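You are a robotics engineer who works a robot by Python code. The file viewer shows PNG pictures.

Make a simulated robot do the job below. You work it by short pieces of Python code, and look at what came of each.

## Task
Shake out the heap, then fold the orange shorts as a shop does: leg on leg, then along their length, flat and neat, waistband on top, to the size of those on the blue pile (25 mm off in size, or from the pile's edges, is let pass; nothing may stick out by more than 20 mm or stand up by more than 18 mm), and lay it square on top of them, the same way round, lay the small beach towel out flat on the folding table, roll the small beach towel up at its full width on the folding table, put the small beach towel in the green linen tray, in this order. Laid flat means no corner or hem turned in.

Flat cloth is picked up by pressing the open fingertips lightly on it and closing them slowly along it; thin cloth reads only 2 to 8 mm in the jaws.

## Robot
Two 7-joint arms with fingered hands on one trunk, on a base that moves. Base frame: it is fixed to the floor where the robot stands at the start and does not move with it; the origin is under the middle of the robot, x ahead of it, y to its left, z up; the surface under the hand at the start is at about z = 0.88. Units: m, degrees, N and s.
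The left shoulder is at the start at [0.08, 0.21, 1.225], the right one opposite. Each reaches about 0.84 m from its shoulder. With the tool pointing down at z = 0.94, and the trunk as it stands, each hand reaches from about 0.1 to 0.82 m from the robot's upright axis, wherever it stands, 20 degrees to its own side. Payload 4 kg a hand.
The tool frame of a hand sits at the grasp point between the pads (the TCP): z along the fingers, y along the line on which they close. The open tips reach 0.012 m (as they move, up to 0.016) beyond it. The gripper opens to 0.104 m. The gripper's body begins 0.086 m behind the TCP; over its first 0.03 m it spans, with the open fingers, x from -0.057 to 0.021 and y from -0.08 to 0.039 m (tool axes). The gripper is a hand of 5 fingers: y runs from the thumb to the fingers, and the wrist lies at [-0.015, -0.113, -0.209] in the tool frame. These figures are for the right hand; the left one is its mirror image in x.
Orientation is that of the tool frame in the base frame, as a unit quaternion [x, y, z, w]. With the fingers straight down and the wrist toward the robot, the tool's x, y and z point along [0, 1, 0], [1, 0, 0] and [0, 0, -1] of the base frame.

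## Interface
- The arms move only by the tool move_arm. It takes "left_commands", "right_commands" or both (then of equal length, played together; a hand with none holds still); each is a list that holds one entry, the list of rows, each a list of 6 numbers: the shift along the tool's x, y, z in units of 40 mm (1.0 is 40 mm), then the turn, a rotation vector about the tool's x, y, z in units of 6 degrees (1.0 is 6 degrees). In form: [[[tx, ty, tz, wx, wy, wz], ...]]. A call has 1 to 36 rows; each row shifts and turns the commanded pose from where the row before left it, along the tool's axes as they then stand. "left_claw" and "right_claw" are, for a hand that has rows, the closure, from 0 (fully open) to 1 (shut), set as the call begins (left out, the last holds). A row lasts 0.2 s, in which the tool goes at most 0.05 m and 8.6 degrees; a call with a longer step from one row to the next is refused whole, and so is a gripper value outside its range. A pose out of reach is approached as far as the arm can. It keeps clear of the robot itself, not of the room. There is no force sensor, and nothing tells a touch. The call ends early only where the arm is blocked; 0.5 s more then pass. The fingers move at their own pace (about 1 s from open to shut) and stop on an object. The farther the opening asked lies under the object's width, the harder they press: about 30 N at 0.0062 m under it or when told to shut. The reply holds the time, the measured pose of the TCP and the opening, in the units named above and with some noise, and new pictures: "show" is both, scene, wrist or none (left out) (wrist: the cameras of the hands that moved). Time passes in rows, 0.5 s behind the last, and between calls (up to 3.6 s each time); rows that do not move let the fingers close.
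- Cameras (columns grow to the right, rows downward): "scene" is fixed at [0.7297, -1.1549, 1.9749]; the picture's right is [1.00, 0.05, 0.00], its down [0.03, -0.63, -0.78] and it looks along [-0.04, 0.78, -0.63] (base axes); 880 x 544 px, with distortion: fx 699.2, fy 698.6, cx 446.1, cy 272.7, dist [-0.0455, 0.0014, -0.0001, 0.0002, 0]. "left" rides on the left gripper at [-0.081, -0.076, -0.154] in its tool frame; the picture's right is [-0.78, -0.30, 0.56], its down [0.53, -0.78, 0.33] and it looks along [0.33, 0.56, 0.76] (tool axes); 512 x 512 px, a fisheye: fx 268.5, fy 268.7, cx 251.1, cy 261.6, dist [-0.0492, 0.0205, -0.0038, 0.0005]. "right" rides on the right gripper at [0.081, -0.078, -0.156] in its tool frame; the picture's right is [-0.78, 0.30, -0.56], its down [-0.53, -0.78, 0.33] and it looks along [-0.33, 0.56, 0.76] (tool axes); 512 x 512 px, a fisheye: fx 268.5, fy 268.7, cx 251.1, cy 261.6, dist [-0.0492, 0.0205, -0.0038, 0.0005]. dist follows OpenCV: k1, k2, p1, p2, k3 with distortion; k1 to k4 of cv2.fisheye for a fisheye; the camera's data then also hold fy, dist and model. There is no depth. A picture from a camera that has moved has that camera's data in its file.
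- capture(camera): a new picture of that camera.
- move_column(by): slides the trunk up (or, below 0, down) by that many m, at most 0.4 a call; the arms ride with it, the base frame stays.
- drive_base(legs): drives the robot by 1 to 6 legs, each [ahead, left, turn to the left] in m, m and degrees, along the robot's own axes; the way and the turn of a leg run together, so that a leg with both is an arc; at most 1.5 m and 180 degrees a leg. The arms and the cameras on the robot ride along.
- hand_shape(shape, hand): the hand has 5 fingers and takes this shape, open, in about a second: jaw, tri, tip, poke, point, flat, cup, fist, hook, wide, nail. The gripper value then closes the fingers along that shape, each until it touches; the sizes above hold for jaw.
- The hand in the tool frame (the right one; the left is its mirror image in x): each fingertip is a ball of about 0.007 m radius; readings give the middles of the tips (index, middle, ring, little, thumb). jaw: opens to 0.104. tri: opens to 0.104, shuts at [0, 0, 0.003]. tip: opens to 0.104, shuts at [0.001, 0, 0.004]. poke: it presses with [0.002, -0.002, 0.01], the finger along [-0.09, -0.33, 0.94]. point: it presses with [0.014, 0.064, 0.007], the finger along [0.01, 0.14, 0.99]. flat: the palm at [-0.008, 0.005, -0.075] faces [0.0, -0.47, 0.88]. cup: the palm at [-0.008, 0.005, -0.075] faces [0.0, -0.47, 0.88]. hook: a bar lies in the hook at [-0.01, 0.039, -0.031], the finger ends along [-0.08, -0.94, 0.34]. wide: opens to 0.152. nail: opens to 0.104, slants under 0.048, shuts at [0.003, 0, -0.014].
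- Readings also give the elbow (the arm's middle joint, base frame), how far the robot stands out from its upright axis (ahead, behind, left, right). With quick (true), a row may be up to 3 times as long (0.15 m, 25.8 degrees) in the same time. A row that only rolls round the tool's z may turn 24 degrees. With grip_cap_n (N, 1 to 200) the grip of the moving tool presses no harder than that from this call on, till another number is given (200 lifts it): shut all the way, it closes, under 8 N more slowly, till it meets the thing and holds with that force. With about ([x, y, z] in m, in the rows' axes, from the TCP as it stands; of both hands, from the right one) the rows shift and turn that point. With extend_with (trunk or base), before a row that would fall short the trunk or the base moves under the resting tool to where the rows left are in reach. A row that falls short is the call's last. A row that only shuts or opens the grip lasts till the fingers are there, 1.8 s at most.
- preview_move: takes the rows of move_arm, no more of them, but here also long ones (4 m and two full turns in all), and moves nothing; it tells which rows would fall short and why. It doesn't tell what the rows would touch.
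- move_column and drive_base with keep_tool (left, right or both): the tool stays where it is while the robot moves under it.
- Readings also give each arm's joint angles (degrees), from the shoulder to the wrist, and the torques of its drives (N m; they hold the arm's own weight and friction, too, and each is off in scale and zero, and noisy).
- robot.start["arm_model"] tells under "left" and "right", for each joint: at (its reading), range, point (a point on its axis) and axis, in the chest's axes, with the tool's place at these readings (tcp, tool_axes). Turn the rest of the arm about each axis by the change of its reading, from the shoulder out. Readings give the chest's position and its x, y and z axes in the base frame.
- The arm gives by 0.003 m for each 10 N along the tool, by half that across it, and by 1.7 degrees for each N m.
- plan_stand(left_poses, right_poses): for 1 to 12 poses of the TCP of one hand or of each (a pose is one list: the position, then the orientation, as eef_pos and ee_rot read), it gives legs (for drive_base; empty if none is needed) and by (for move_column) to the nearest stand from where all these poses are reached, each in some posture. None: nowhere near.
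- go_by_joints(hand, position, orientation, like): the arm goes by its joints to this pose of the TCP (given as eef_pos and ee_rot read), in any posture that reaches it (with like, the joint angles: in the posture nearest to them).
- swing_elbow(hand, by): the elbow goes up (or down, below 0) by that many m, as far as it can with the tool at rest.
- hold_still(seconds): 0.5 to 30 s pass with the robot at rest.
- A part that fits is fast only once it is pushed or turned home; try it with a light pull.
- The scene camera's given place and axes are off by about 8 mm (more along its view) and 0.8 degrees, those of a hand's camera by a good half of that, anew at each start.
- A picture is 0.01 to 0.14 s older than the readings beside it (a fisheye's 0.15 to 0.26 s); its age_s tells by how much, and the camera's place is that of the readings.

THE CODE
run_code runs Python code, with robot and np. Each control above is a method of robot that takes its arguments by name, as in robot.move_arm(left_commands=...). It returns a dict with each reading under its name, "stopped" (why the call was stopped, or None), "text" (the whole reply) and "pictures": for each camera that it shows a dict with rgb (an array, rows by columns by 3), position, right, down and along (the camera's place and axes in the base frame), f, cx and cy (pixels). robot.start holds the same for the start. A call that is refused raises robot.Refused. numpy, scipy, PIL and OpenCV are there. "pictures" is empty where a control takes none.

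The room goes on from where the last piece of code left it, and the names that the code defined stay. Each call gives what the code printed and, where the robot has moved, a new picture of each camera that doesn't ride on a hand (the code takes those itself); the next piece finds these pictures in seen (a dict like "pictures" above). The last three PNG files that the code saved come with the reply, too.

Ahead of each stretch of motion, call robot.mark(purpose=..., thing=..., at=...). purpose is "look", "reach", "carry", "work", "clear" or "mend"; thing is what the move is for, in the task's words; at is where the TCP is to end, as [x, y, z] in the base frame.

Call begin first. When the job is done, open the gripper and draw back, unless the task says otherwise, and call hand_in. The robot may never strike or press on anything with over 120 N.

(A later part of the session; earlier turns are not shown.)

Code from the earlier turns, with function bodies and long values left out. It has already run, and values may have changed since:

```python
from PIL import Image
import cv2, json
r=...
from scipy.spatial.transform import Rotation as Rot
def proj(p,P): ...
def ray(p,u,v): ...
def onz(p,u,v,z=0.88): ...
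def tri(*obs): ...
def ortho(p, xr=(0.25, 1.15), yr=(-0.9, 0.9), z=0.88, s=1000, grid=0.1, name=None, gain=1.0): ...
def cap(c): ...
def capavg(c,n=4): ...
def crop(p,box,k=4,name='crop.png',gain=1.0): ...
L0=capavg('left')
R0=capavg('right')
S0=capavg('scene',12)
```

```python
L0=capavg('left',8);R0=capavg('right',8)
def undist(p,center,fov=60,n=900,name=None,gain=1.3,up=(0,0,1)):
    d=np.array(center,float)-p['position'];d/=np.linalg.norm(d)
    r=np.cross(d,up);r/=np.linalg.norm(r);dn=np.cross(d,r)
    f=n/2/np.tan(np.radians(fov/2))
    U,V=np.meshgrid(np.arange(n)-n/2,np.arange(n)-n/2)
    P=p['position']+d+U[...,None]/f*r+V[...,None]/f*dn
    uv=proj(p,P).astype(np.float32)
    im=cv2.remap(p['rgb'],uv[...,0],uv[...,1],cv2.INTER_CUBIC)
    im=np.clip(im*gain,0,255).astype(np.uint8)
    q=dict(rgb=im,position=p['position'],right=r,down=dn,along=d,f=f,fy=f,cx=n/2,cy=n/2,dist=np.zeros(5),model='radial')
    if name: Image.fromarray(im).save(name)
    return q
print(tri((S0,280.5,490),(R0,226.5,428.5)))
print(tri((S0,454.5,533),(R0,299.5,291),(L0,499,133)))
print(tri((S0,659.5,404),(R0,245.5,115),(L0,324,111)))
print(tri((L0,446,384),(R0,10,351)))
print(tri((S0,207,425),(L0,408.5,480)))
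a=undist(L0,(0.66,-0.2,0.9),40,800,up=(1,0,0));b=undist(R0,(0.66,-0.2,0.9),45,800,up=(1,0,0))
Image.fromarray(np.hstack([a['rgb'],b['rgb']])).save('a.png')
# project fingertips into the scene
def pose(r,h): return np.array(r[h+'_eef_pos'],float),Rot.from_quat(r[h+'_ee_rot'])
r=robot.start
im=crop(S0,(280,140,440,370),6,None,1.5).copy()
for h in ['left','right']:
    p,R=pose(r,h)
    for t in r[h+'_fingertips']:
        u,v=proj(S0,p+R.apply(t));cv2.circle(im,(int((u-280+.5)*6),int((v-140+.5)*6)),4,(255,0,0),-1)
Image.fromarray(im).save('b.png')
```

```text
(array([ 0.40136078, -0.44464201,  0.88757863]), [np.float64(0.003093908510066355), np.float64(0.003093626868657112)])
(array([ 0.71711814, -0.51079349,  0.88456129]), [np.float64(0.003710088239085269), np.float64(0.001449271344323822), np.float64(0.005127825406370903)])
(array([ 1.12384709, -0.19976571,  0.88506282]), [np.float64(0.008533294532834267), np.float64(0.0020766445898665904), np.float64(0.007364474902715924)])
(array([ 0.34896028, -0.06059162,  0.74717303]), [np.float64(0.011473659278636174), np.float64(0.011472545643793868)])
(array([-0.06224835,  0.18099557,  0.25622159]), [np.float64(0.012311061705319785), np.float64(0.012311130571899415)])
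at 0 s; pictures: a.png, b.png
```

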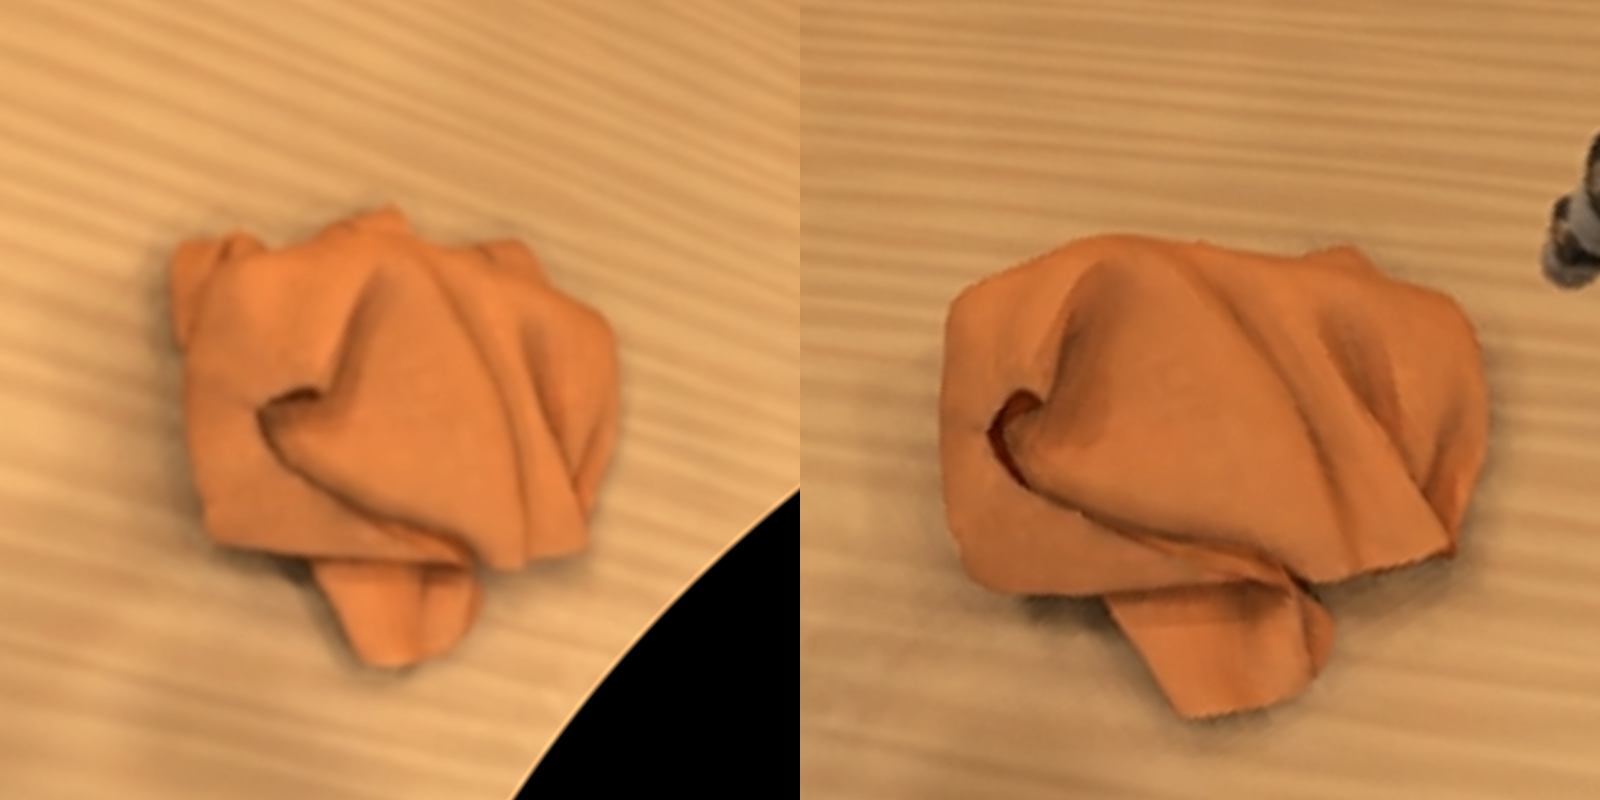

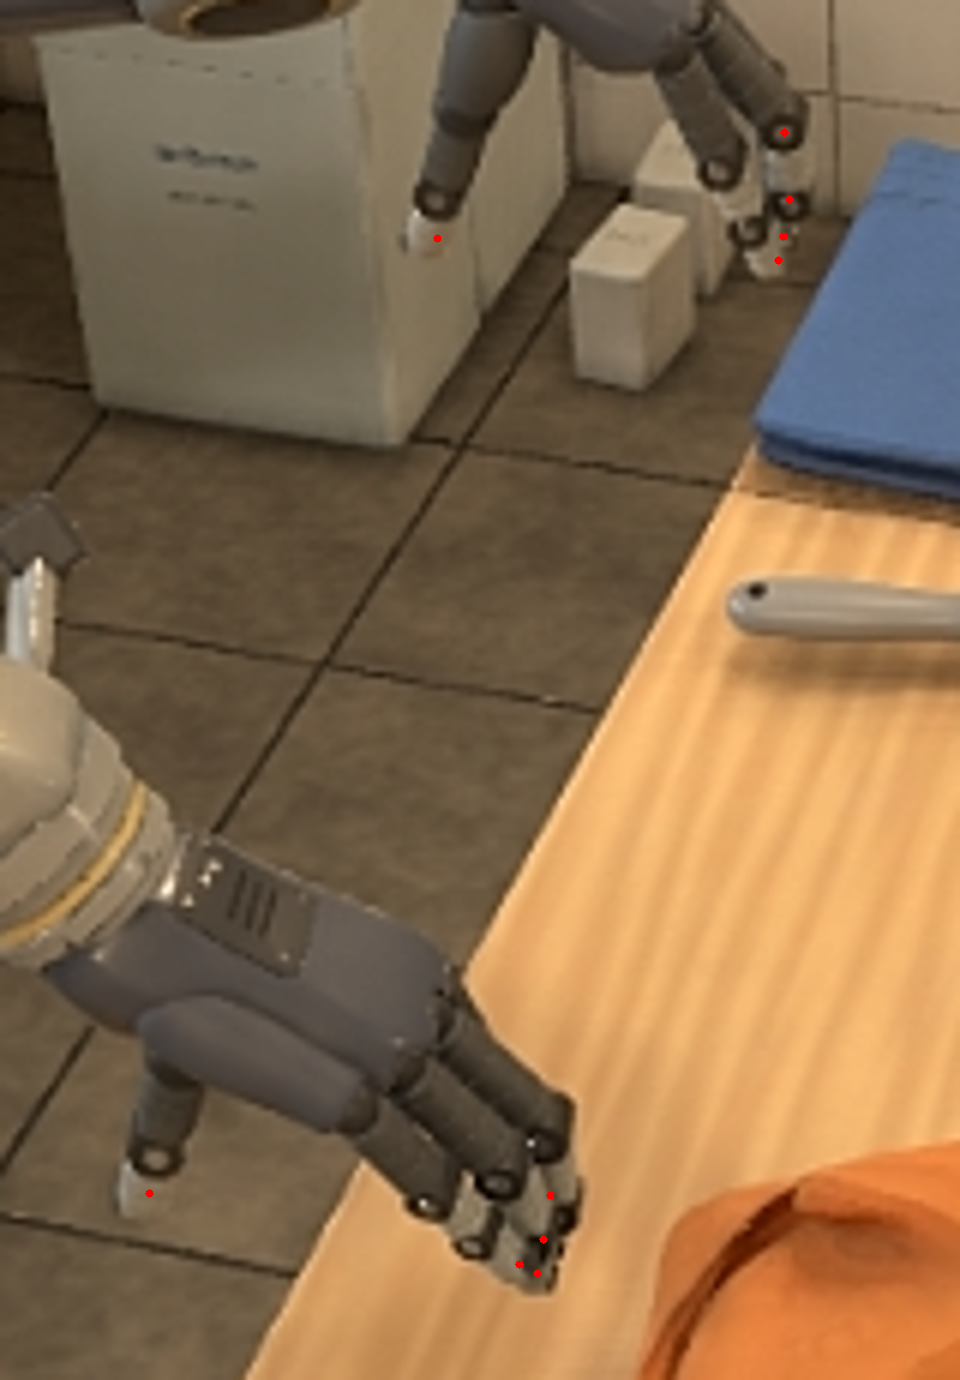

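```python
TH=np.radians(-12.1);O=np.array([0.45,0,0]);RT=Rot.from_euler('z',TH)
def T2B(P): return RT.apply(np.asarray(P,float).reshape(-1,3)).reshape(np.shape(P))+O
def B2T(P): return RT.inv().apply(np.asarray(P,float).reshape(-1,3)-O).reshape(np.shape(P))
RD=Rot.from_matrix(np.array([[0,1,0],[1,0,0],[0,0,-1.]]).T)
def ori(yaw=0,pitch=0,roll=0):
    return RT*Rot.from_euler('z',yaw,degrees=True)*Rot.from_euler('y',-pitch,degrees=True)*Rot.from_euler('x',roll,degrees=True)*RD
def unori(R):
    a=(RT.inv()*R*RD.inv()).as_euler('ZYX',degrees=True);return np.array([a[0],-a[1],a[2]])
def PT(u,v,z,yaw=0,pitch=0,roll=0): return (T2B([u,v,z]),ori(yaw,pitch,roll))
def top(p,ur=(-0.1,0.8),vr=(-0.6,0.9),z=0.88,s=1000,grid=0.1,name=None,gain=1.3,marks=()):
    vs=np.arange(vr[1],vr[0],-1/s);us=np.arange(ur[1],ur[0],-1/s)
    V,U=np.meshgrid(vs,us)
    uv=proj(p,T2B(np.stack([U,V,np.full_like(U,z)],-1))).astype(np.float32)
    im=cv2.remap(p['rgb'],uv[...,0],uv[...,1],cv2.INTER_CUBIC)
    im=np.clip(im.astype(float)*gain,0,255).astype(np.uint8)
    if grid:
        ov=im.copy();gu=np.arange(np.ceil(ur[0]/grid-1e-6)*grid,ur[1],grid);gv=np.arange(np.ceil(vr[0]/grid-1e-6)*grid,vr[1],grid)
        for x in gu:
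            r=int(round((ur[1]-x)*s));cv2.line(ov,(0,r),(im.shape[1],r),(255,255,255),1)
        for y in gv:
            c=int(round((vr[1]-y)*s));cv2.line(ov,(c,0),(c,im.shape[0]),(255,255,255),1)
        im=cv2.addWeighted(im,0.75,ov,0.25,0)
        for x in gu:
            r=int(round((ur[1]-x)*s));cv2.putText(im,f'{x:.2f}',(2,r-2),0,0.45,(0,0,120),1)
        for y in gv:
            c=int(round((vr[1]-y)*s));cv2.putText(im,f'{y:.2f}',(c+2,12),0,0.45,(0,0,120),1)
    for m in marks: cv2.circle(im,(int((vr[1]-m[1])*s),int((ur[1]-m[0])*s)),4,(0,0,255),-1)
    if name: Image.fromarray(im).save(name)
    return im
def save(name,*ims):
    h=max(i.shape[0] for i in ims)
    Image.fromarray(np.hstack([np.pad(i,((0,h-i.shape[0]),(0,4),(0,0))) for i in ims])).save(name)
last=robot.start
CMD={h:pose(last,h) for h in ['left','right']}
def sync(r=None,hs=('left','right')):
    r=r or last
    for h in hs: CMD[h]=pose(r,h)
def status(r=None):
    r=r or last
    for h in ['left','right']:
        p,R=pose(r,h);e=RT.inv().apply(p-CMD[h][0])*1000
        print(h,'T',B2T(p).round(4),'ypr',unori(R).round(1),'err mm',e.round(1),'ang',round(np.degrees((R*CMD[h][1].inv()).magnitude()),1),'w',r[h+'_gripper_width'],'J',np.round(r[h+'_joint angles']).astype(int).tolist(),'elb',B2T(r[h+'_elbow']).round(2))
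    x,y,a=r['robot x, y, heading'];print('base T',B2T([x,y,0])[:2].round(3),round(a-np.degrees(TH),1),'chest z',r['chest position'][2],'t',r['clock'],'stopped',r['stopped'])
def lerp(a,b,t):
    return (a[0]+(b[0]-a[0])*t, a[1]*Rot.from_rotvec((a[1].inv()*b[1]).as_rotvec()*t))
def dense(start,wps,step=0.04,astep=7.5):
    # wps: list of (poseL,poseR,[step]) ; None holds
    cur=dict(start);out={'left':[],'right':[]}
    for w in wps:
        st=w[2] if len(w)>2 else step
        tg={h:(w[i] if w[i] is not None else cur[h]) for i,h in enumerate(['left','right'])}
        n=max(1,*[int(np.ceil(max(np.linalg.norm(tg[h][0]-cur[h][0])/st,np.degrees((cur[h][1].inv()*tg[h][1]).magnitude())/astep)-1e-6)) for h in tg])
        for k in range(1,n+1):
            for h in tg: out[h].append(lerp(cur[h],tg[h],k/n))
        cur=tg
    return out
def torows(st,ps):
    rows=[];c=st
    for q in ps:
        t=c[1].inv().apply(q[0]-c[0])/0.04;w=np.degrees((c[1].inv()*q[1]).as_rotvec())/6
        rows.append([float(x) for x in np.r_[t,w]]);c=q
    return rows
def play(D,hs,lc=None,rc=None,preview=False,**kw):
    global last
    n=len(D[hs[0]])
    for i in range(0,n,36):
        a={h+'_commands':[torows(CMD[h] if (i==0 or not preview) else D[h][i-1],D[h][i:i+36])] for h in hs}
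        if preview:
            r=robot.preview_move(**a);print(r['text']);return r
        if lc is not None: a['left_claw']=lc
        if rc is not None: a['right_claw']=rc
        r=robot.move_arm(**a,**kw);last=r
        for h in hs: CMD[h]=D[h][min(i+35,n-1)]
        if r['stopped']:
            print('STOPPED',r['stopped']);break
    return r
def go(wps,lc=None,rc=None,step=0.04,astep=7.5,preview=False,**kw):
    hs=[h for i,h in enumerate(['left','right']) if any(w[i] is not None for w in wps) or (lc,rc)[i] is not None]
    return play(dense(CMD,wps,step,astep),hs,lc,rc,preview,**kw)
def mark(purpose,thing,P): robot.mark(purpose=purpose,thing=thing,at=[round(float(x),3) for x in (P[0] if isinstance(P,tuple) else P)])
status()
top(S0,name='a.png')
cA=tri((S0,345+1110/8-.5,315+610/8-.5),(a,393,208));cB=tri((S0,345+1085/8-.5,315+850/8-.5),(a,520,242),(b,548,248))
print(B2T(cA[0]),cA[1],B2T(cB[0]),cB[1])
print('crotch',B2T(tri((S0,345+545/8-.5,315+178/8-.5),(a,258,410),(b,188,432))[0]))
save('b.png',top(S0,(0.05,0.45),(-0.35,0.05),0.89,2000,0.05),top(L0,(0.05,0.45),(-0.35,0.05),0.89,2000,0.05))
```

```text
left T [0.0722 0.0846 1.2274] ypr [12.1 -0.2  0. ] err mm [0. 0. 0.] ang 0.0 w 0.1038 J [14, 94, -47, 83, 51, -114, 49] elb [-0.14  0.27  1.23]
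right T [ 0.1095 -0.2738  1.1206] ypr [12.1 -0.1 -0.1] err mm [0. 0. 0.] ang 0.0 w 0.1034 J [40, 61, -28, 105, 39, -116, 14] elb [-0.1  -0.41  1.06]
base T [-0.44  -0.094] 12.2 chest z 1.2253 t 0.0 stopped None
[ 0.34890056 -0.12727974  0.89932193] [np.float64(0.005349025347985239), np.float64(0.005349019617141242)] [ 0.35915164 -0.20409322  0.89610943] [np.float64(0.004061441607454816), np.float64(0.007597988890291591), np.float64(0.00378363388451034)]
crotch [ 0.18510541 -0.07885804  0.95972955]
at 0 s; pictures: a.png, b.png
```

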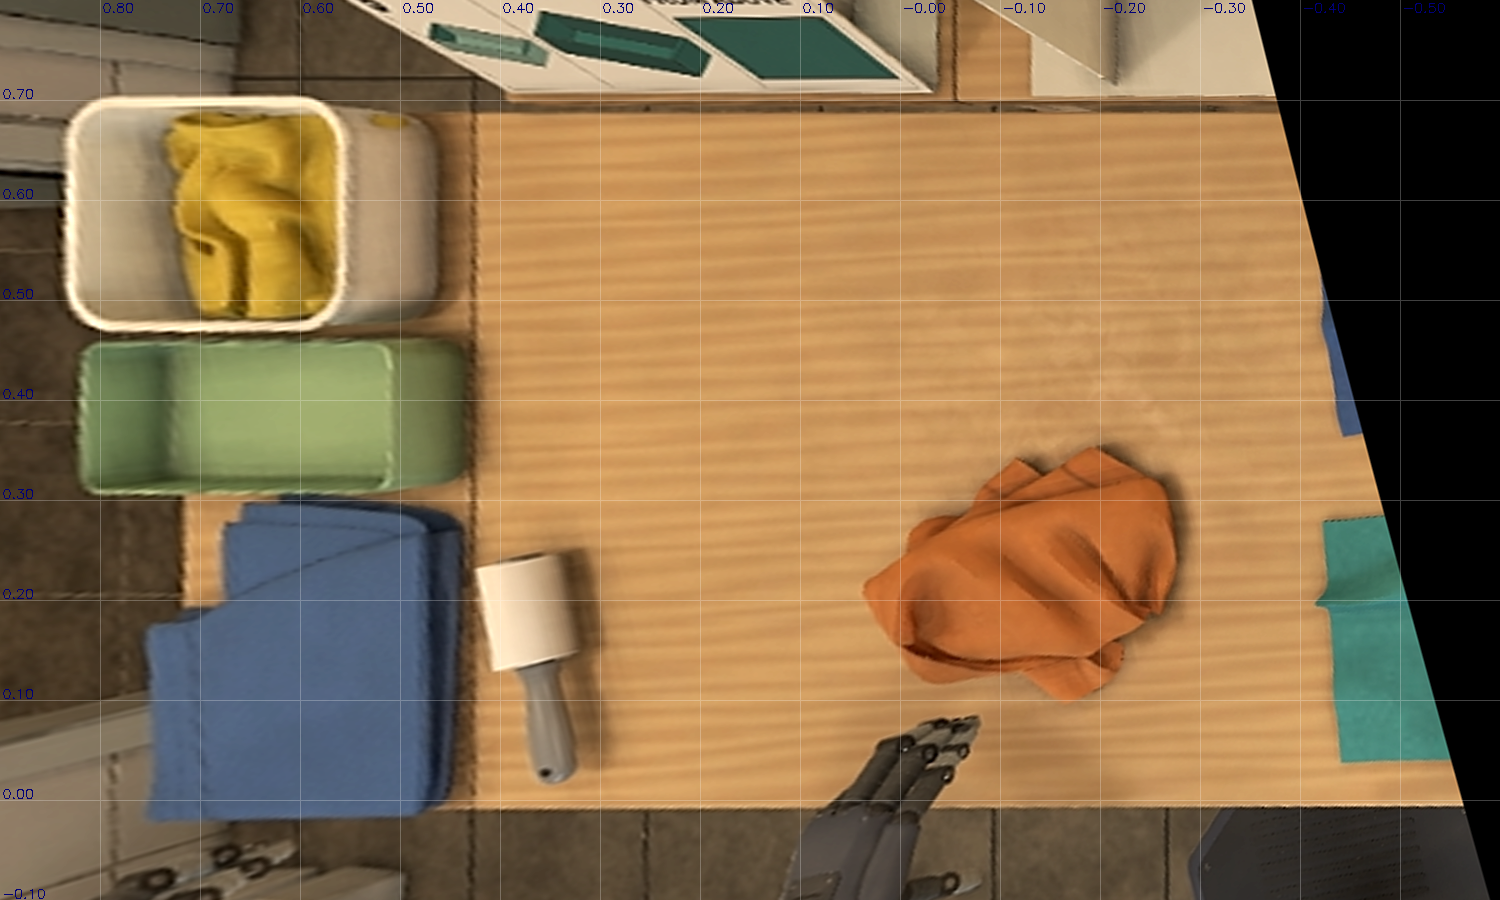

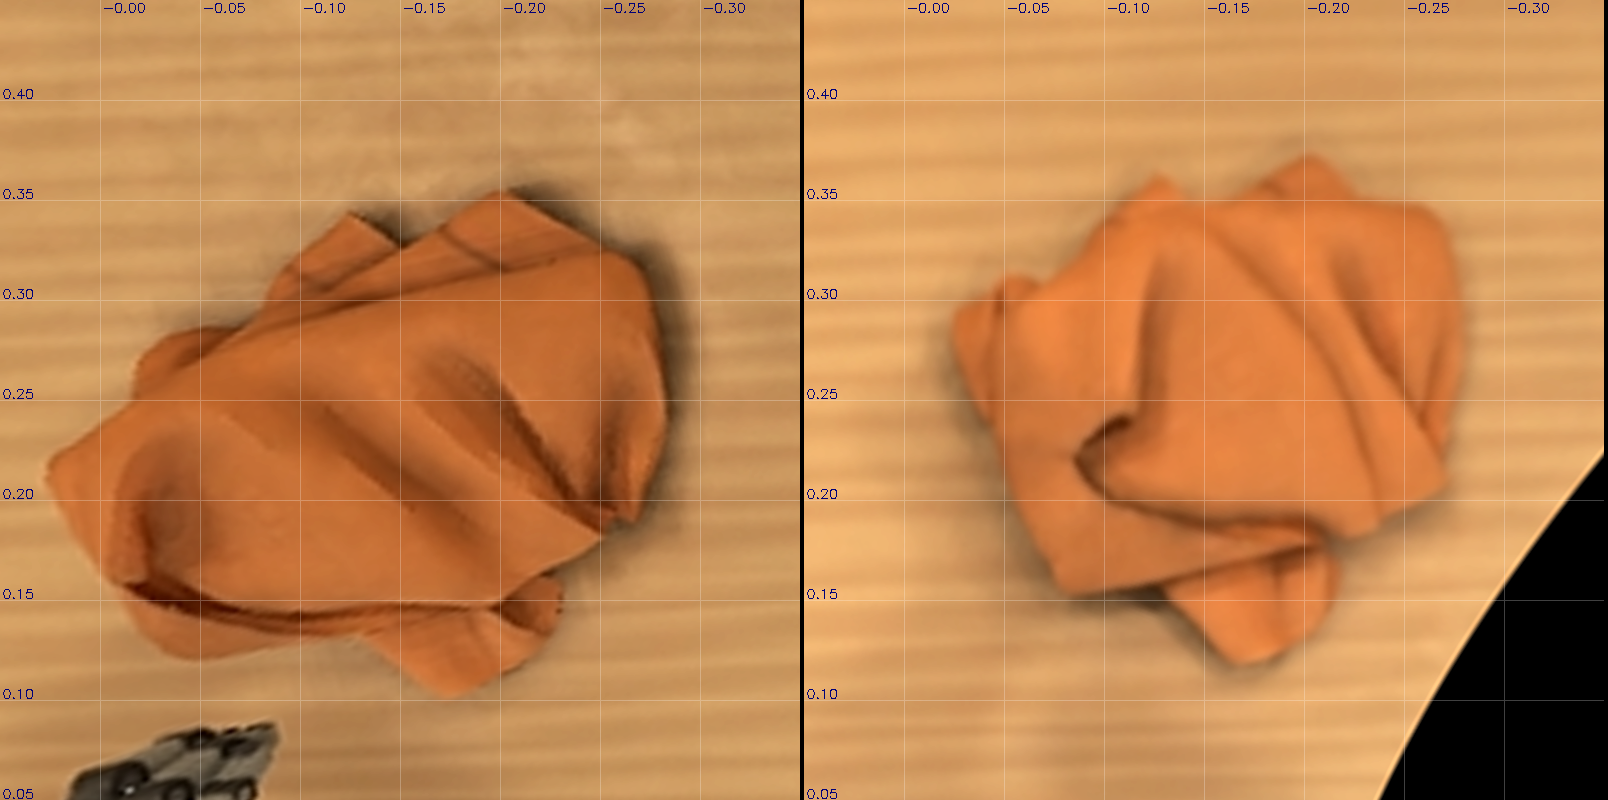

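```python
def baseT(r=None):
    r=r or last
    x,y,a=r['robot x, y, heading'];return B2T([x,y,0])[:2],a-np.degrees(TH)
def leg_to(u,v,h):
    b,a=baseT();d=np.array([u,v])-b;dh=h-a
    # a leg with way and turn is an arc: chord = sinc * Rot(dh/2) * (ahead,left)
    t=np.radians(a+dh/2);k=np.sinc(np.radians(dh)/2/np.pi)
    return [float((d[0]*np.cos(t)+d[1]*np.sin(t))/k),float((-d[0]*np.sin(t)+d[1]*np.cos(t))/k),float(dh)]
def drive(u,v,h,**kw):
    global last
    old={k:CMD[k] for k in CMD}
    last=robot.drive_base(legs=[leg_to(u,v,h)],**kw);sync();
    if last['stopped']: print('STOPPED',last['stopped'])
    return last
VIEWS=[('scene',S0,None),('left',L0,pose(robot.start,'left')),('right',R0,pose(robot.start,'right'))]
def look(cs=('scene','left','right'),n=4):
    out=[]
    for c in cs:
        p=capavg(c,n);VIEWS.append((c,p,None));out.append(p)
    return out
mark('reach','orange shorts',T2B([0.24,0.0,1.227]))
drive(-0.30,-0.07,0);status()
S,L,R=look()
a=undist(L,T2B([0.25,-0.15,0.9]),45,900,up=(1,0,0));b=undist(R,T2B([0.25,-0.15,0.9]),50,900,up=(1,0,0))
save('a.png',a['rgb'],b['rgb']);save('b.png',crop(L,(0,0,512,512),2,None),crop(R,(0,0,512,512),2,None))
```

```text
left T [ 0.2386 -0.0035  1.2269] ypr [ 0.1 -0.3  0.1] err mm [0. 0. 0.] ang 0.0 w 0.1038 J [14, 94, -47, 83, 51, -114, 49] elb [0.06 0.23 1.23]
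right T [ 0.1992 -0.3607  1.1195] ypr [-0.1 -0.3  0.2] err mm [0. 0. 0.] ang 0.0 w 0.1034 J [40, 61, -28, 105, 39, -116, 14] elb [-0.03 -0.45  1.06]
base T [-0.304 -0.07 ] -0.1 chest z 1.2248 t 1.9 stopped None
at 2 s; pictures: scene, a.png
```

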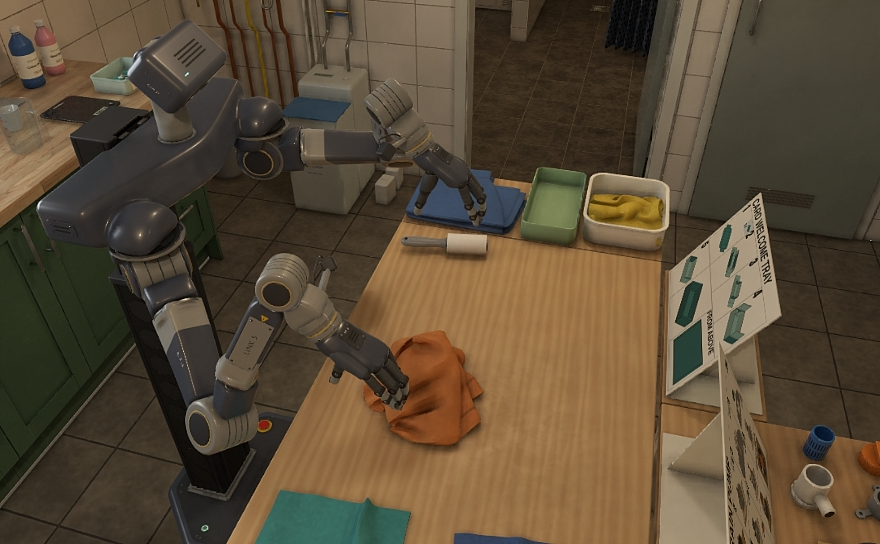

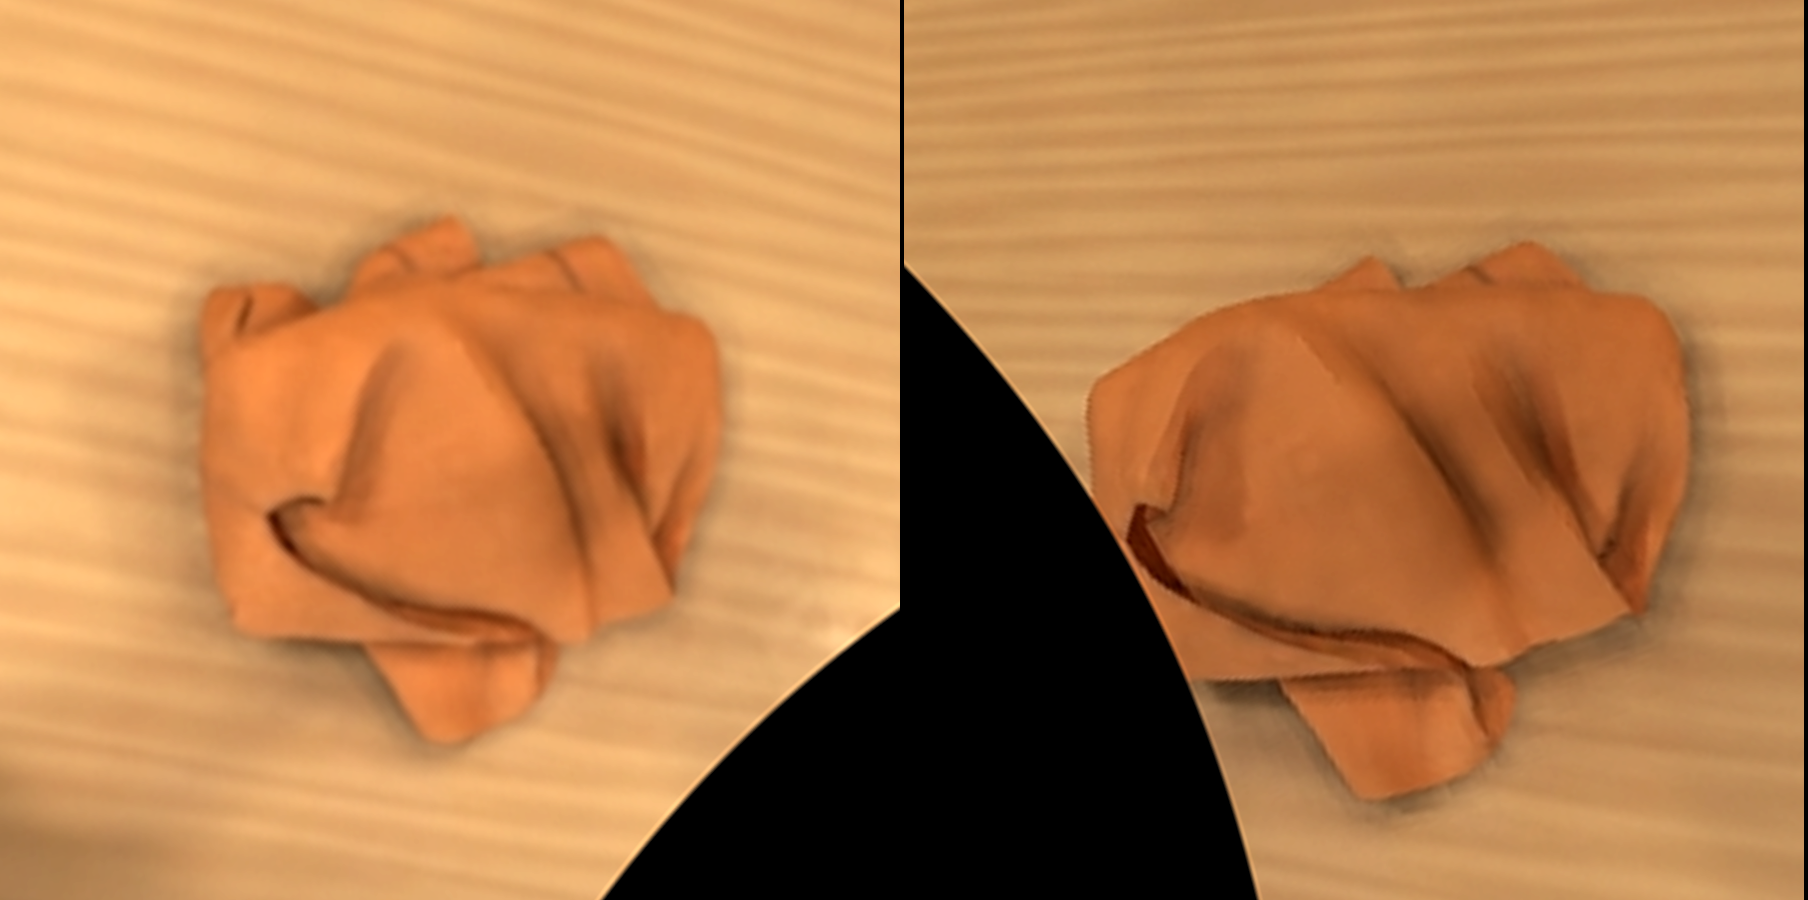

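```python
pl=PT(0.37,0.0,1.02,-10);pr=PT(0.39,-0.29,1.02,10)
go([(pl,pr)],preview=True)
mark('reach','orange shorts',pl)
go([(pl,pr)],lc=0.4,rc=0.4);status()
S,L,R=look()
a=undist(L,T2B([0.29,-0.11,0.9]),60,900,up=T2B([1,0,0])-O);b=undist(R,T2B([0.29,-0.16,0.9]),60,900,up=T2B([1,0,0])-O)
save('a.png',a['rgb'],b['rgb']);save('b.png',crop(L,(0,0,512,512),2,None),crop(R,(0,0,512,512),2,None))
```

```text
every row is in reach
left fingertips at the last pose, as now bent (base frame): [[0.861, -0.103, 1.018], [0.868, -0.087, 1.017], [0.875, -0.072, 1.021], [0.878, -0.057, 1.04], [0.754, -0.053, 1.019]]
right fingertips at the last pose, as now bent (base frame): [[0.826, -0.361, 1.018], [0.827, -0.378, 1.017], [0.826, -0.395, 1.021], [0.824, -0.409, 1.04], [0.709, -0.362, 1.019]]
left T [0.3681 0.0016 1.0215] ypr [-9.9  0.   0.4] err mm [-1.9  1.6  1.5] ang 0.4 w 0.0623 J [16, 75, -63, 64, 45, -74, 31] elb [0.05 0.24 1.14]
right T [ 0.3866 -0.2914  1.0235] ypr [ 9.8  0.2 -0.2] err mm [-3.4 -1.4  3.5] ang 0.4 w 0.0623 J [24, 67, -40, 61, 38, -78, 4] elb [ 0.02 -0.4   1.09]
base T [-0.304 -0.07 ] -0.1 chest z 1.2231 t 3.9 stopped None
at 4 s; pictures: scene, a.png
```

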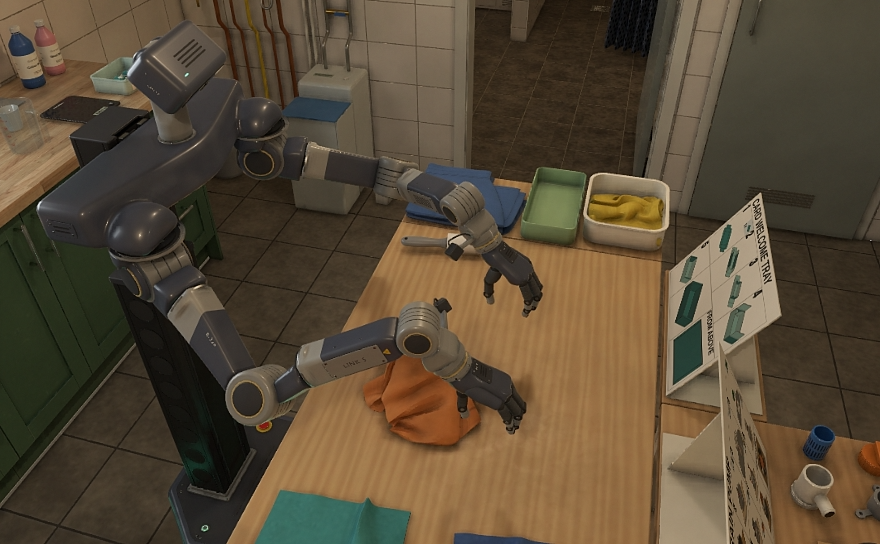

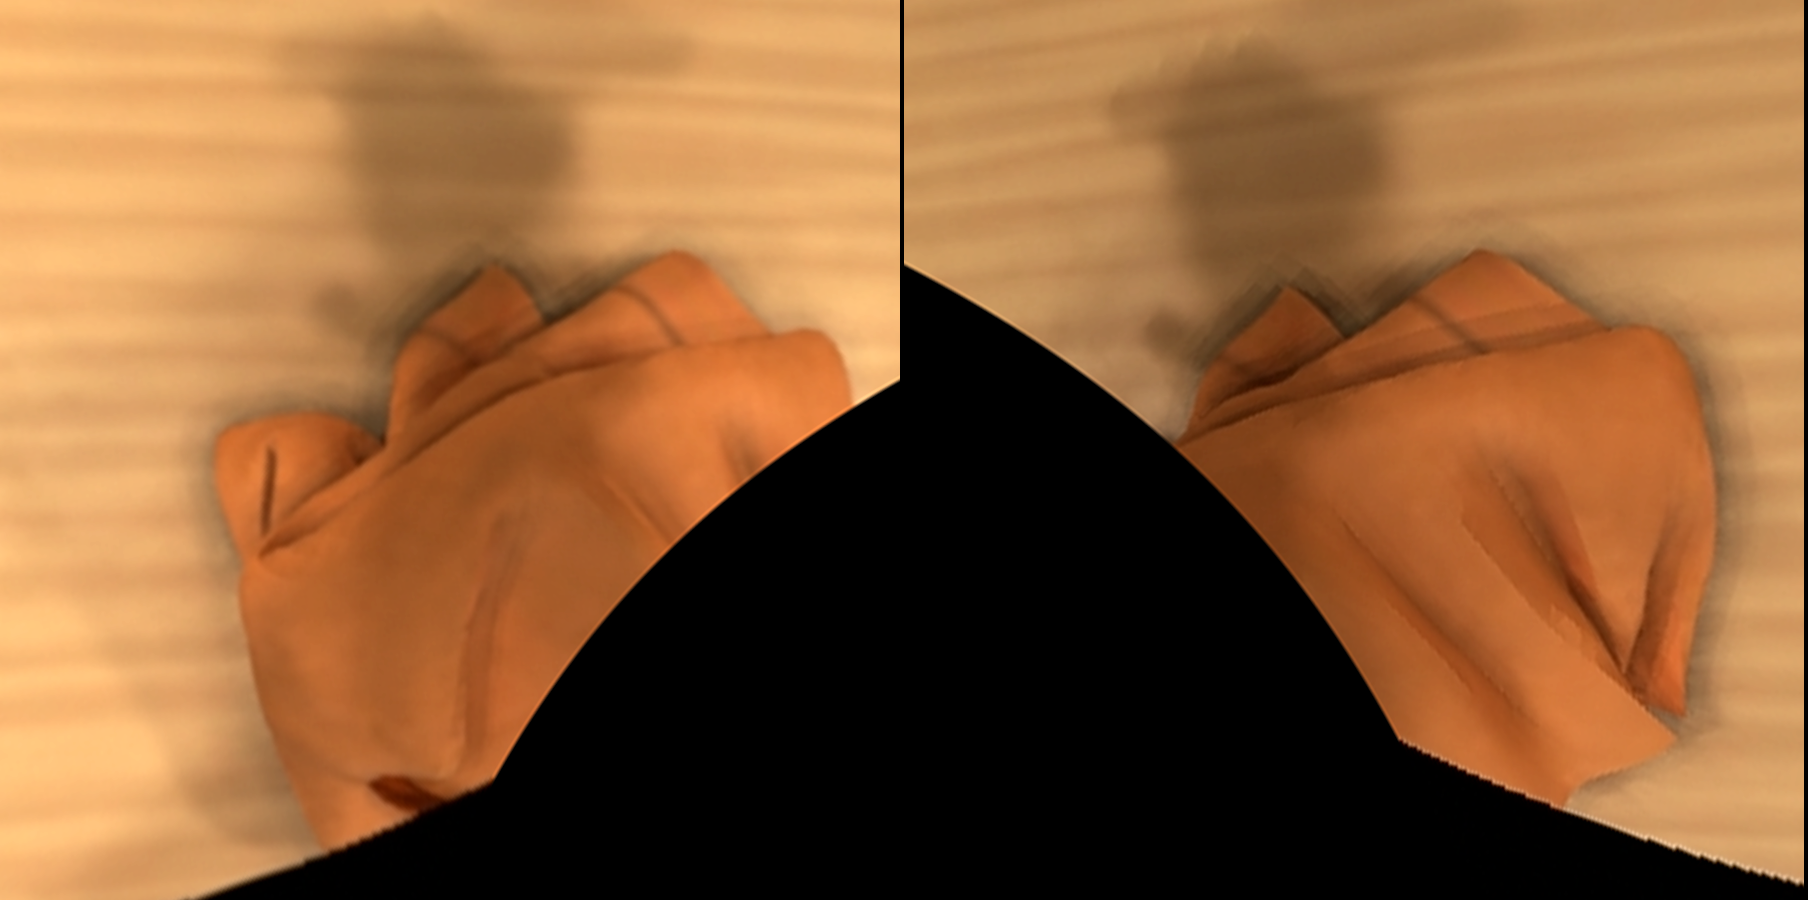

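```python
from scipy.optimize import least_squares
CORR={c:np.zeros(6) for c in ['scene','left','right']}
def fix(p,c,x=None):
    x=CORR[c] if x is None else x
    raw=p.get('raw') or {k:np.array(p[k]) for k in ['position','right','down','along']}
    M=np.stack([raw['right'],raw['down'],raw['along']],1)
    q=dict(p);q['raw']=raw;q['position']=raw['position']+M@x[:3]
    M2=M@Rot.from_rotvec(x[3:]).as_matrix()
    q['right'],q['down'],q['along']=M2.T
    return q
# patch matching on the table plane and on the poster: virtual views, ECC-like template match
sift=cv2.SIFT_create(contrastThreshold=0.01)
def feats(p):
    out=[];des=[]
    for tg,fov in [((0.25,-0.15,0.9),55),((0.75,0.15,1.0),60),((0.3,0.55,0.92),60),((0.3,-0.55,0.88),60),((0.8,-0.4,0.95),60)]:
        c=T2B(tg);d=np.linalg.norm(c-p['position'])
        fv=np.degrees(2*np.arctan(0.35/d))
        q=undist(p,c,min(fv,90),500,up=T2B([1,0,0.6])-O,gain=1.2)
        g=cv2.cvtColor(q['rgb'],cv2.COLOR_RGB2GRAY);m=cv2.erode((g>12).astype(np.uint8),np.ones((9,9)))
        k,dd=sift.detectAndCompute(g,m)
        if dd is None: out.append((np.zeros((0,2)),None));continue
        pts=np.array([x.pt for x in k])
        P=q['position']+q['along']+((pts[:,:1]-q['cx'])*q['right']+(pts[:,1:]-q['cy'])*q['down'])/q['f']
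        out.append((proj(p,P),dd))
    return out
FE=[feats(v[1]) for v in VIEWS]
bf=cv2.BFMatcher()
def matchviews(i,j,tol=0.02):
    res=[]
    for (ua,da),(ub,db) in zip(FE[i],FE[j]):
        if da is None or db is None or len(db)<2: continue
        for m,n in bf.knnMatch(da,db,k=2):
            if m.distance<0.72*n.distance:
                X,e=tri((VIEWS[i][1],*ua[m.queryIdx]),(VIEWS[j][1],*ub[m.trainIdx]))
                Xt=B2T(X)
                if e[0]<tol*0.6 and 0.85<Xt[2]<1.2 and -0.05<Xt[0]<1.0 and min(np.linalg.norm(X-VIEWS[i][1]['position']),np.linalg.norm(X-VIEWS[j][1]['position']))>0.26:
                    res.append((i,j,ua[m.queryIdx],ub[m.trainIdx],Xt))
    return res
M=[]
for i in range(len(VIEWS)):
    for j in range(i+1,len(VIEWS)):
        if VIEWS[i][0]=='scene' and VIEWS[j][0]=='scene': continue
        m=matchviews(i,j);M+=m
        print(i,VIEWS[i][0],j,VIEWS[j][0],len(m),end=' | ')
ims=[]
for p,h in [(L,'left'),(R,'right')]:
    im=crop(p,(150,180,370,420),4,None,1.6).copy()
    pp,RR=pose(last,h)
    for t in last[h+'_fingertips']:
        u,v=proj(p,pp+RR.apply(t));cv2.circle(im,(int((u-150+.5)*4),int((v-180+.5)*4)),int(4*268*0.007/np.linalg.norm(pp+RR.apply(t)-p['position'])),(255,0,0),1)
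    ims.append(im)
save('a.png',*ims)
```

```text
0 scene 1 left 28 | 0 scene 2 right 40 | 0 scene 4 left 38 | 0 scene 5 right 20 | 0 scene 7 left 20 | 0 scene 8 right 36 | 1 left 2 right 113 | 1 left 3 scene 14 | 1 left 4 left 192 | 1 left 5 right 55 | 1 left 6 scene 7 | 1 left 7 left 117 | 1 left 8 right 32 | 2 right 3 scene 20 | 2 right 4 left 121 | 2 right 5 right 219 | 2 right 6 scene 28 | 2 right 7 left 164 | 2 right 8 right 71 | 3 scene 4 left 32 | 3 scene 5 right 22 | 3 scene 7 left 27 | 3 scene 8 right 21 | 4 left 5 right 85 | 4 left 6 scene 14 | 4 left 7 left 145 | 4 left 8 right 38 | 5 right 6 scene 34 | 5 right 7 left 124 | 5 right 8 right 143 | 6 scene 7 left 25 | 6 scene 8 right 33 | 7 left 8 right 60 |
at 4 s; pictures: a.png
```

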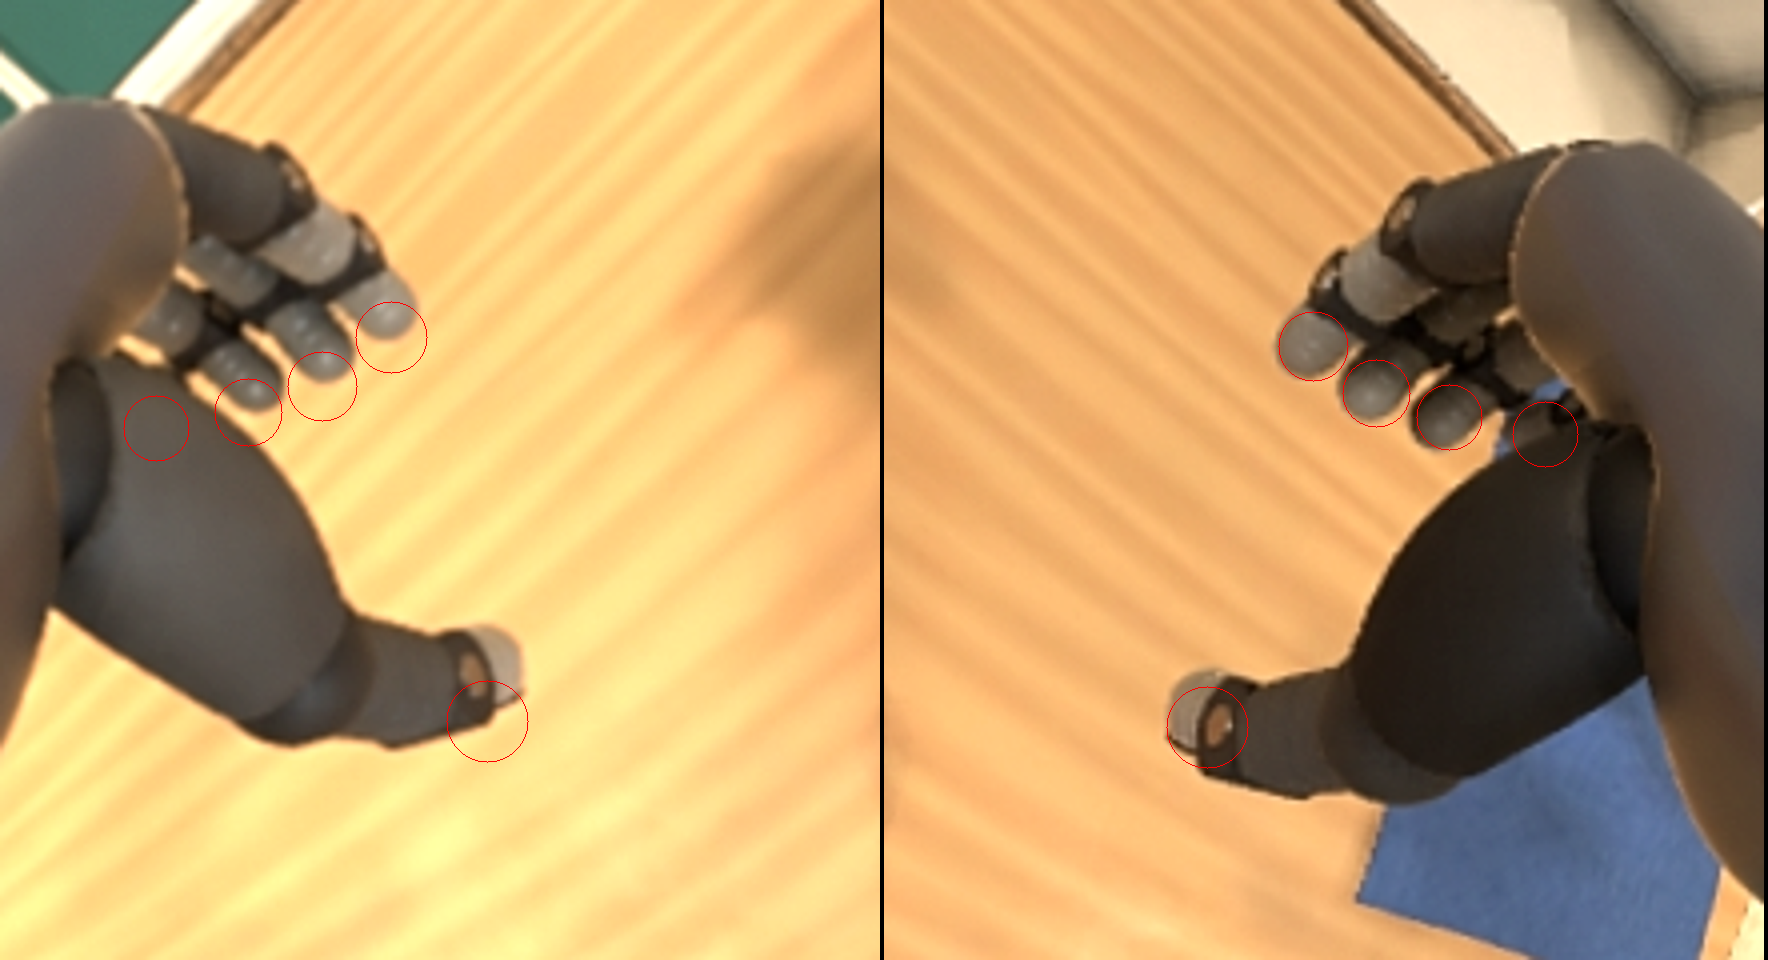

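```python
def rays(p,uv):
    uv=np.asarray(uv,float);a=(uv[:,0]-p['cx'])/p['f'];b=(uv[:,1]-p['cy'])/p['fy'];k=p['dist']
    if p['model']=='fisheye':
        td=np.hypot(a,b);th=td.copy()
        for _ in range(20): th=td/(1+k[0]*th**2+k[1]*th**4+k[2]*th**6+k[3]*th**8)
        return np.stack([np.sin(th)*a/td,np.sin(th)*b/td,np.cos(th)],1)
    K=np.array([[p['f'],0,p['cx']],[0,p['fy'],p['cy']],[0,0,1.]])
    q=cv2.undistortPoints(uv[:,None,:],K,np.array(k,float))[:,0];d=np.c_[q,np.ones(len(q))]
    return d/np.linalg.norm(d,axis=1)[:,None]
TIP=[]
for vi,h,obs in [(7,'left',{0:(385,308),1:(323,352),2:(252,382),4:(487,662)}),(8,'right',{0:(426,345),1:(489,388),2:(559,418),4:(321,708)})]:
    pp,RR=pose(last,h)
    for k,(u,v) in obs.items(): TIP.append((vi,pp+RR.apply(last[h+'_fingertips'][k]),np.array([u/4+150-.5,v/4+180-.5])))
for h,k,(u,v) in [('left',4,(425,240)),('left',0,(765,262)),('right',4,(135,1198))]:
    pp,RR=pose(robot.start,h);TIP.append((0,pp+RR.apply(robot.start[h+'_fingertips'][k]),np.array([u/6+280-.5,v/6+140-.5])))
def solveBA(M):
    groups={}
    for i,j,ua,ub,X in M: groups.setdefault((i,j),[]).append((ua,ub))
    G={k:(rays(VIEWS[k[0]][1],[x[0] for x in g]),rays(VIEWS[k[1]][1],[x[1] for x in g])) for k,g in groups.items()}
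    names=['scene','left','right'];nv=len(VIEWS)
    def cams(x):
        out=[]
        for n,(c,p,_) in enumerate(VIEWS):
            xx=x[6*names.index(c):6*names.index(c)+6].copy()
            if c!='scene': xx=xx+x[18+6*n:24+6*n]
            out.append(fix(p,c,xx))
        return out
    def res(x):
        C=cams(x);r=[]
        for (i,j),(da,db) in G.items():
            A=C[i];B=C[j];wa=da@np.stack([A['right'],A['down'],A['along']]);wb=db@np.stack([B['right'],B['down'],B['along']])
            bl=B['position']-A['position'];n=np.cross(wa,wb)
            e=(n@bl)/np.sqrt(np.sum(np.cross(bl,wa)**2,1)+np.sum(np.cross(bl,wb)**2,1))
            r.append(e/0.002)
        for vi,P,uv in TIP: r.append((proj(C[vi],P)-uv)/0.8)
        sg=np.r_[[0.008]*3,[0.012]*3,[0.005]*3,[0.008]*3,[0.005]*3,[0.008]*3,np.tile([0.0004]*3+[0.001]*3,nv)]
        r.append(x/sg)
        return np.concatenate(r)
    s=least_squares(res,np.zeros(18+6*nv),loss='soft_l1',f_scale=1.0,x_scale=0.005,max_nfev=30)
    print('median res before/after',np.median(np.abs(res(0*s.x))),np.median(np.abs(res(s.x))))
    for k,c in enumerate(names): CORR[c]=s.x[6*k:6*k+6];print(c,(CORR[c][:3]*1000).round(1),np.degrees(CORR[c][3:]).round(2))
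    return cams(s.x)
C=solveBA(M)
Z=np.array([B2T(tri((C[i],*ua),(C[j],*ub))[0]) for i,j,ua,ub,X in M if np.linalg.norm(C[i]['position']-C[j]['position'])>0.2])
zz=Z[(Z[:,0]>0.02)&(Z[:,0]<0.68)&(Z[:,2]<0.895)]
print(len(zz),np.percentile(zz[:,2],[10,25,50,75,90]))
print([ (proj(C[vi],P)-uv).round(1).tolist() for vi,P,uv in TIP])
def look(cs=('scene','left','right'),n=4):
    out=[]
    for c in cs:
        p=capavg(c,n);VIEWS.append((c,p,None));out.append(fix(p,c))
    return out
S0c=C[0];L=C[7];R=C[8]
save('a.png',*[top(p,(0.2,0.45),(-0.32,0.0),0.895,1800,0.05,gain=g) for p,g in [(S0c,1.3),(L,1.1),(R,1.3)]])
```

```text
median res before/after 2.56737158609684 0.4243314439154803
scene [-2.2 -7.6 -6. ] [-0.28  0.23 -0.06]
left [  0.9   3.1 -12.7] [-0.72 -0.02 -0.06]
right [ 2.8 -0.2 -7.3] [-0.06 -0.16  0.05]
424 [0.87240404 0.87967416 0.88211569 0.88489431 0.88869404]
[[0.6, 0.0], [-0.2, 0.7], [0.1, -0.5], [-2.6, 1.2], [0.1, 0.1], [-0.2, 0.7], [-0.0, -0.8], [0.6, 1.2], [0.7, 0.2], [0.7, 0.3], [1.5, -0.4]]
at 4 s; pictures: a.png
```

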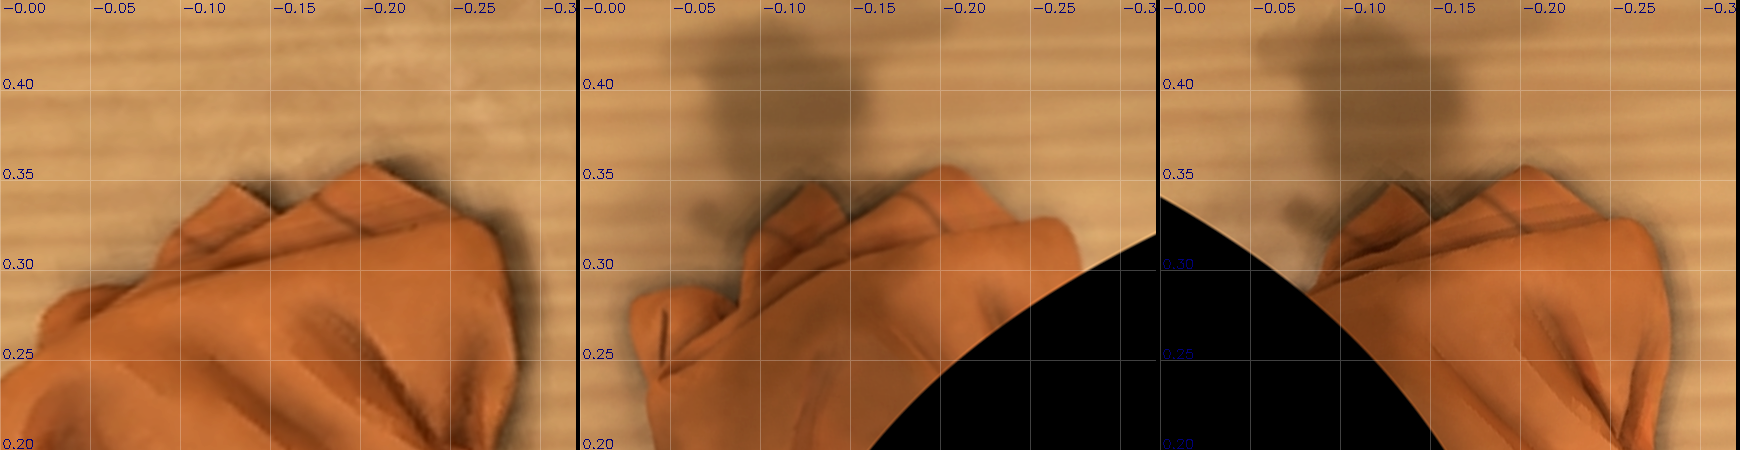

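```python
S,L,R=look(n=16)
up=T2B([1,0,0])-O
a=undist(R,T2B([0.33,-0.17,0.895]),32,900,up=up,gain=1.0);b=undist(L,T2B([0.33,-0.17,0.895]),32,900,up=up,gain=0.9)
def enh(im,lo=40,hi=200):
    g=im[...,0].astype(float);return np.repeat(np.clip((g-lo)/(hi-lo)*255,0,255).astype(np.uint8)[...,None],3,2)
save('a.png',enh(a['rgb'],60,180),enh(b['rgb'],70,190))
save('b.png',enh(crop(S,(440,360,500,445),12,None),50,180),enh(crop(S0,(355,355,415,440),12,None),50,180))
```

```text
at 4 s; pictures: a.png, b.png
```

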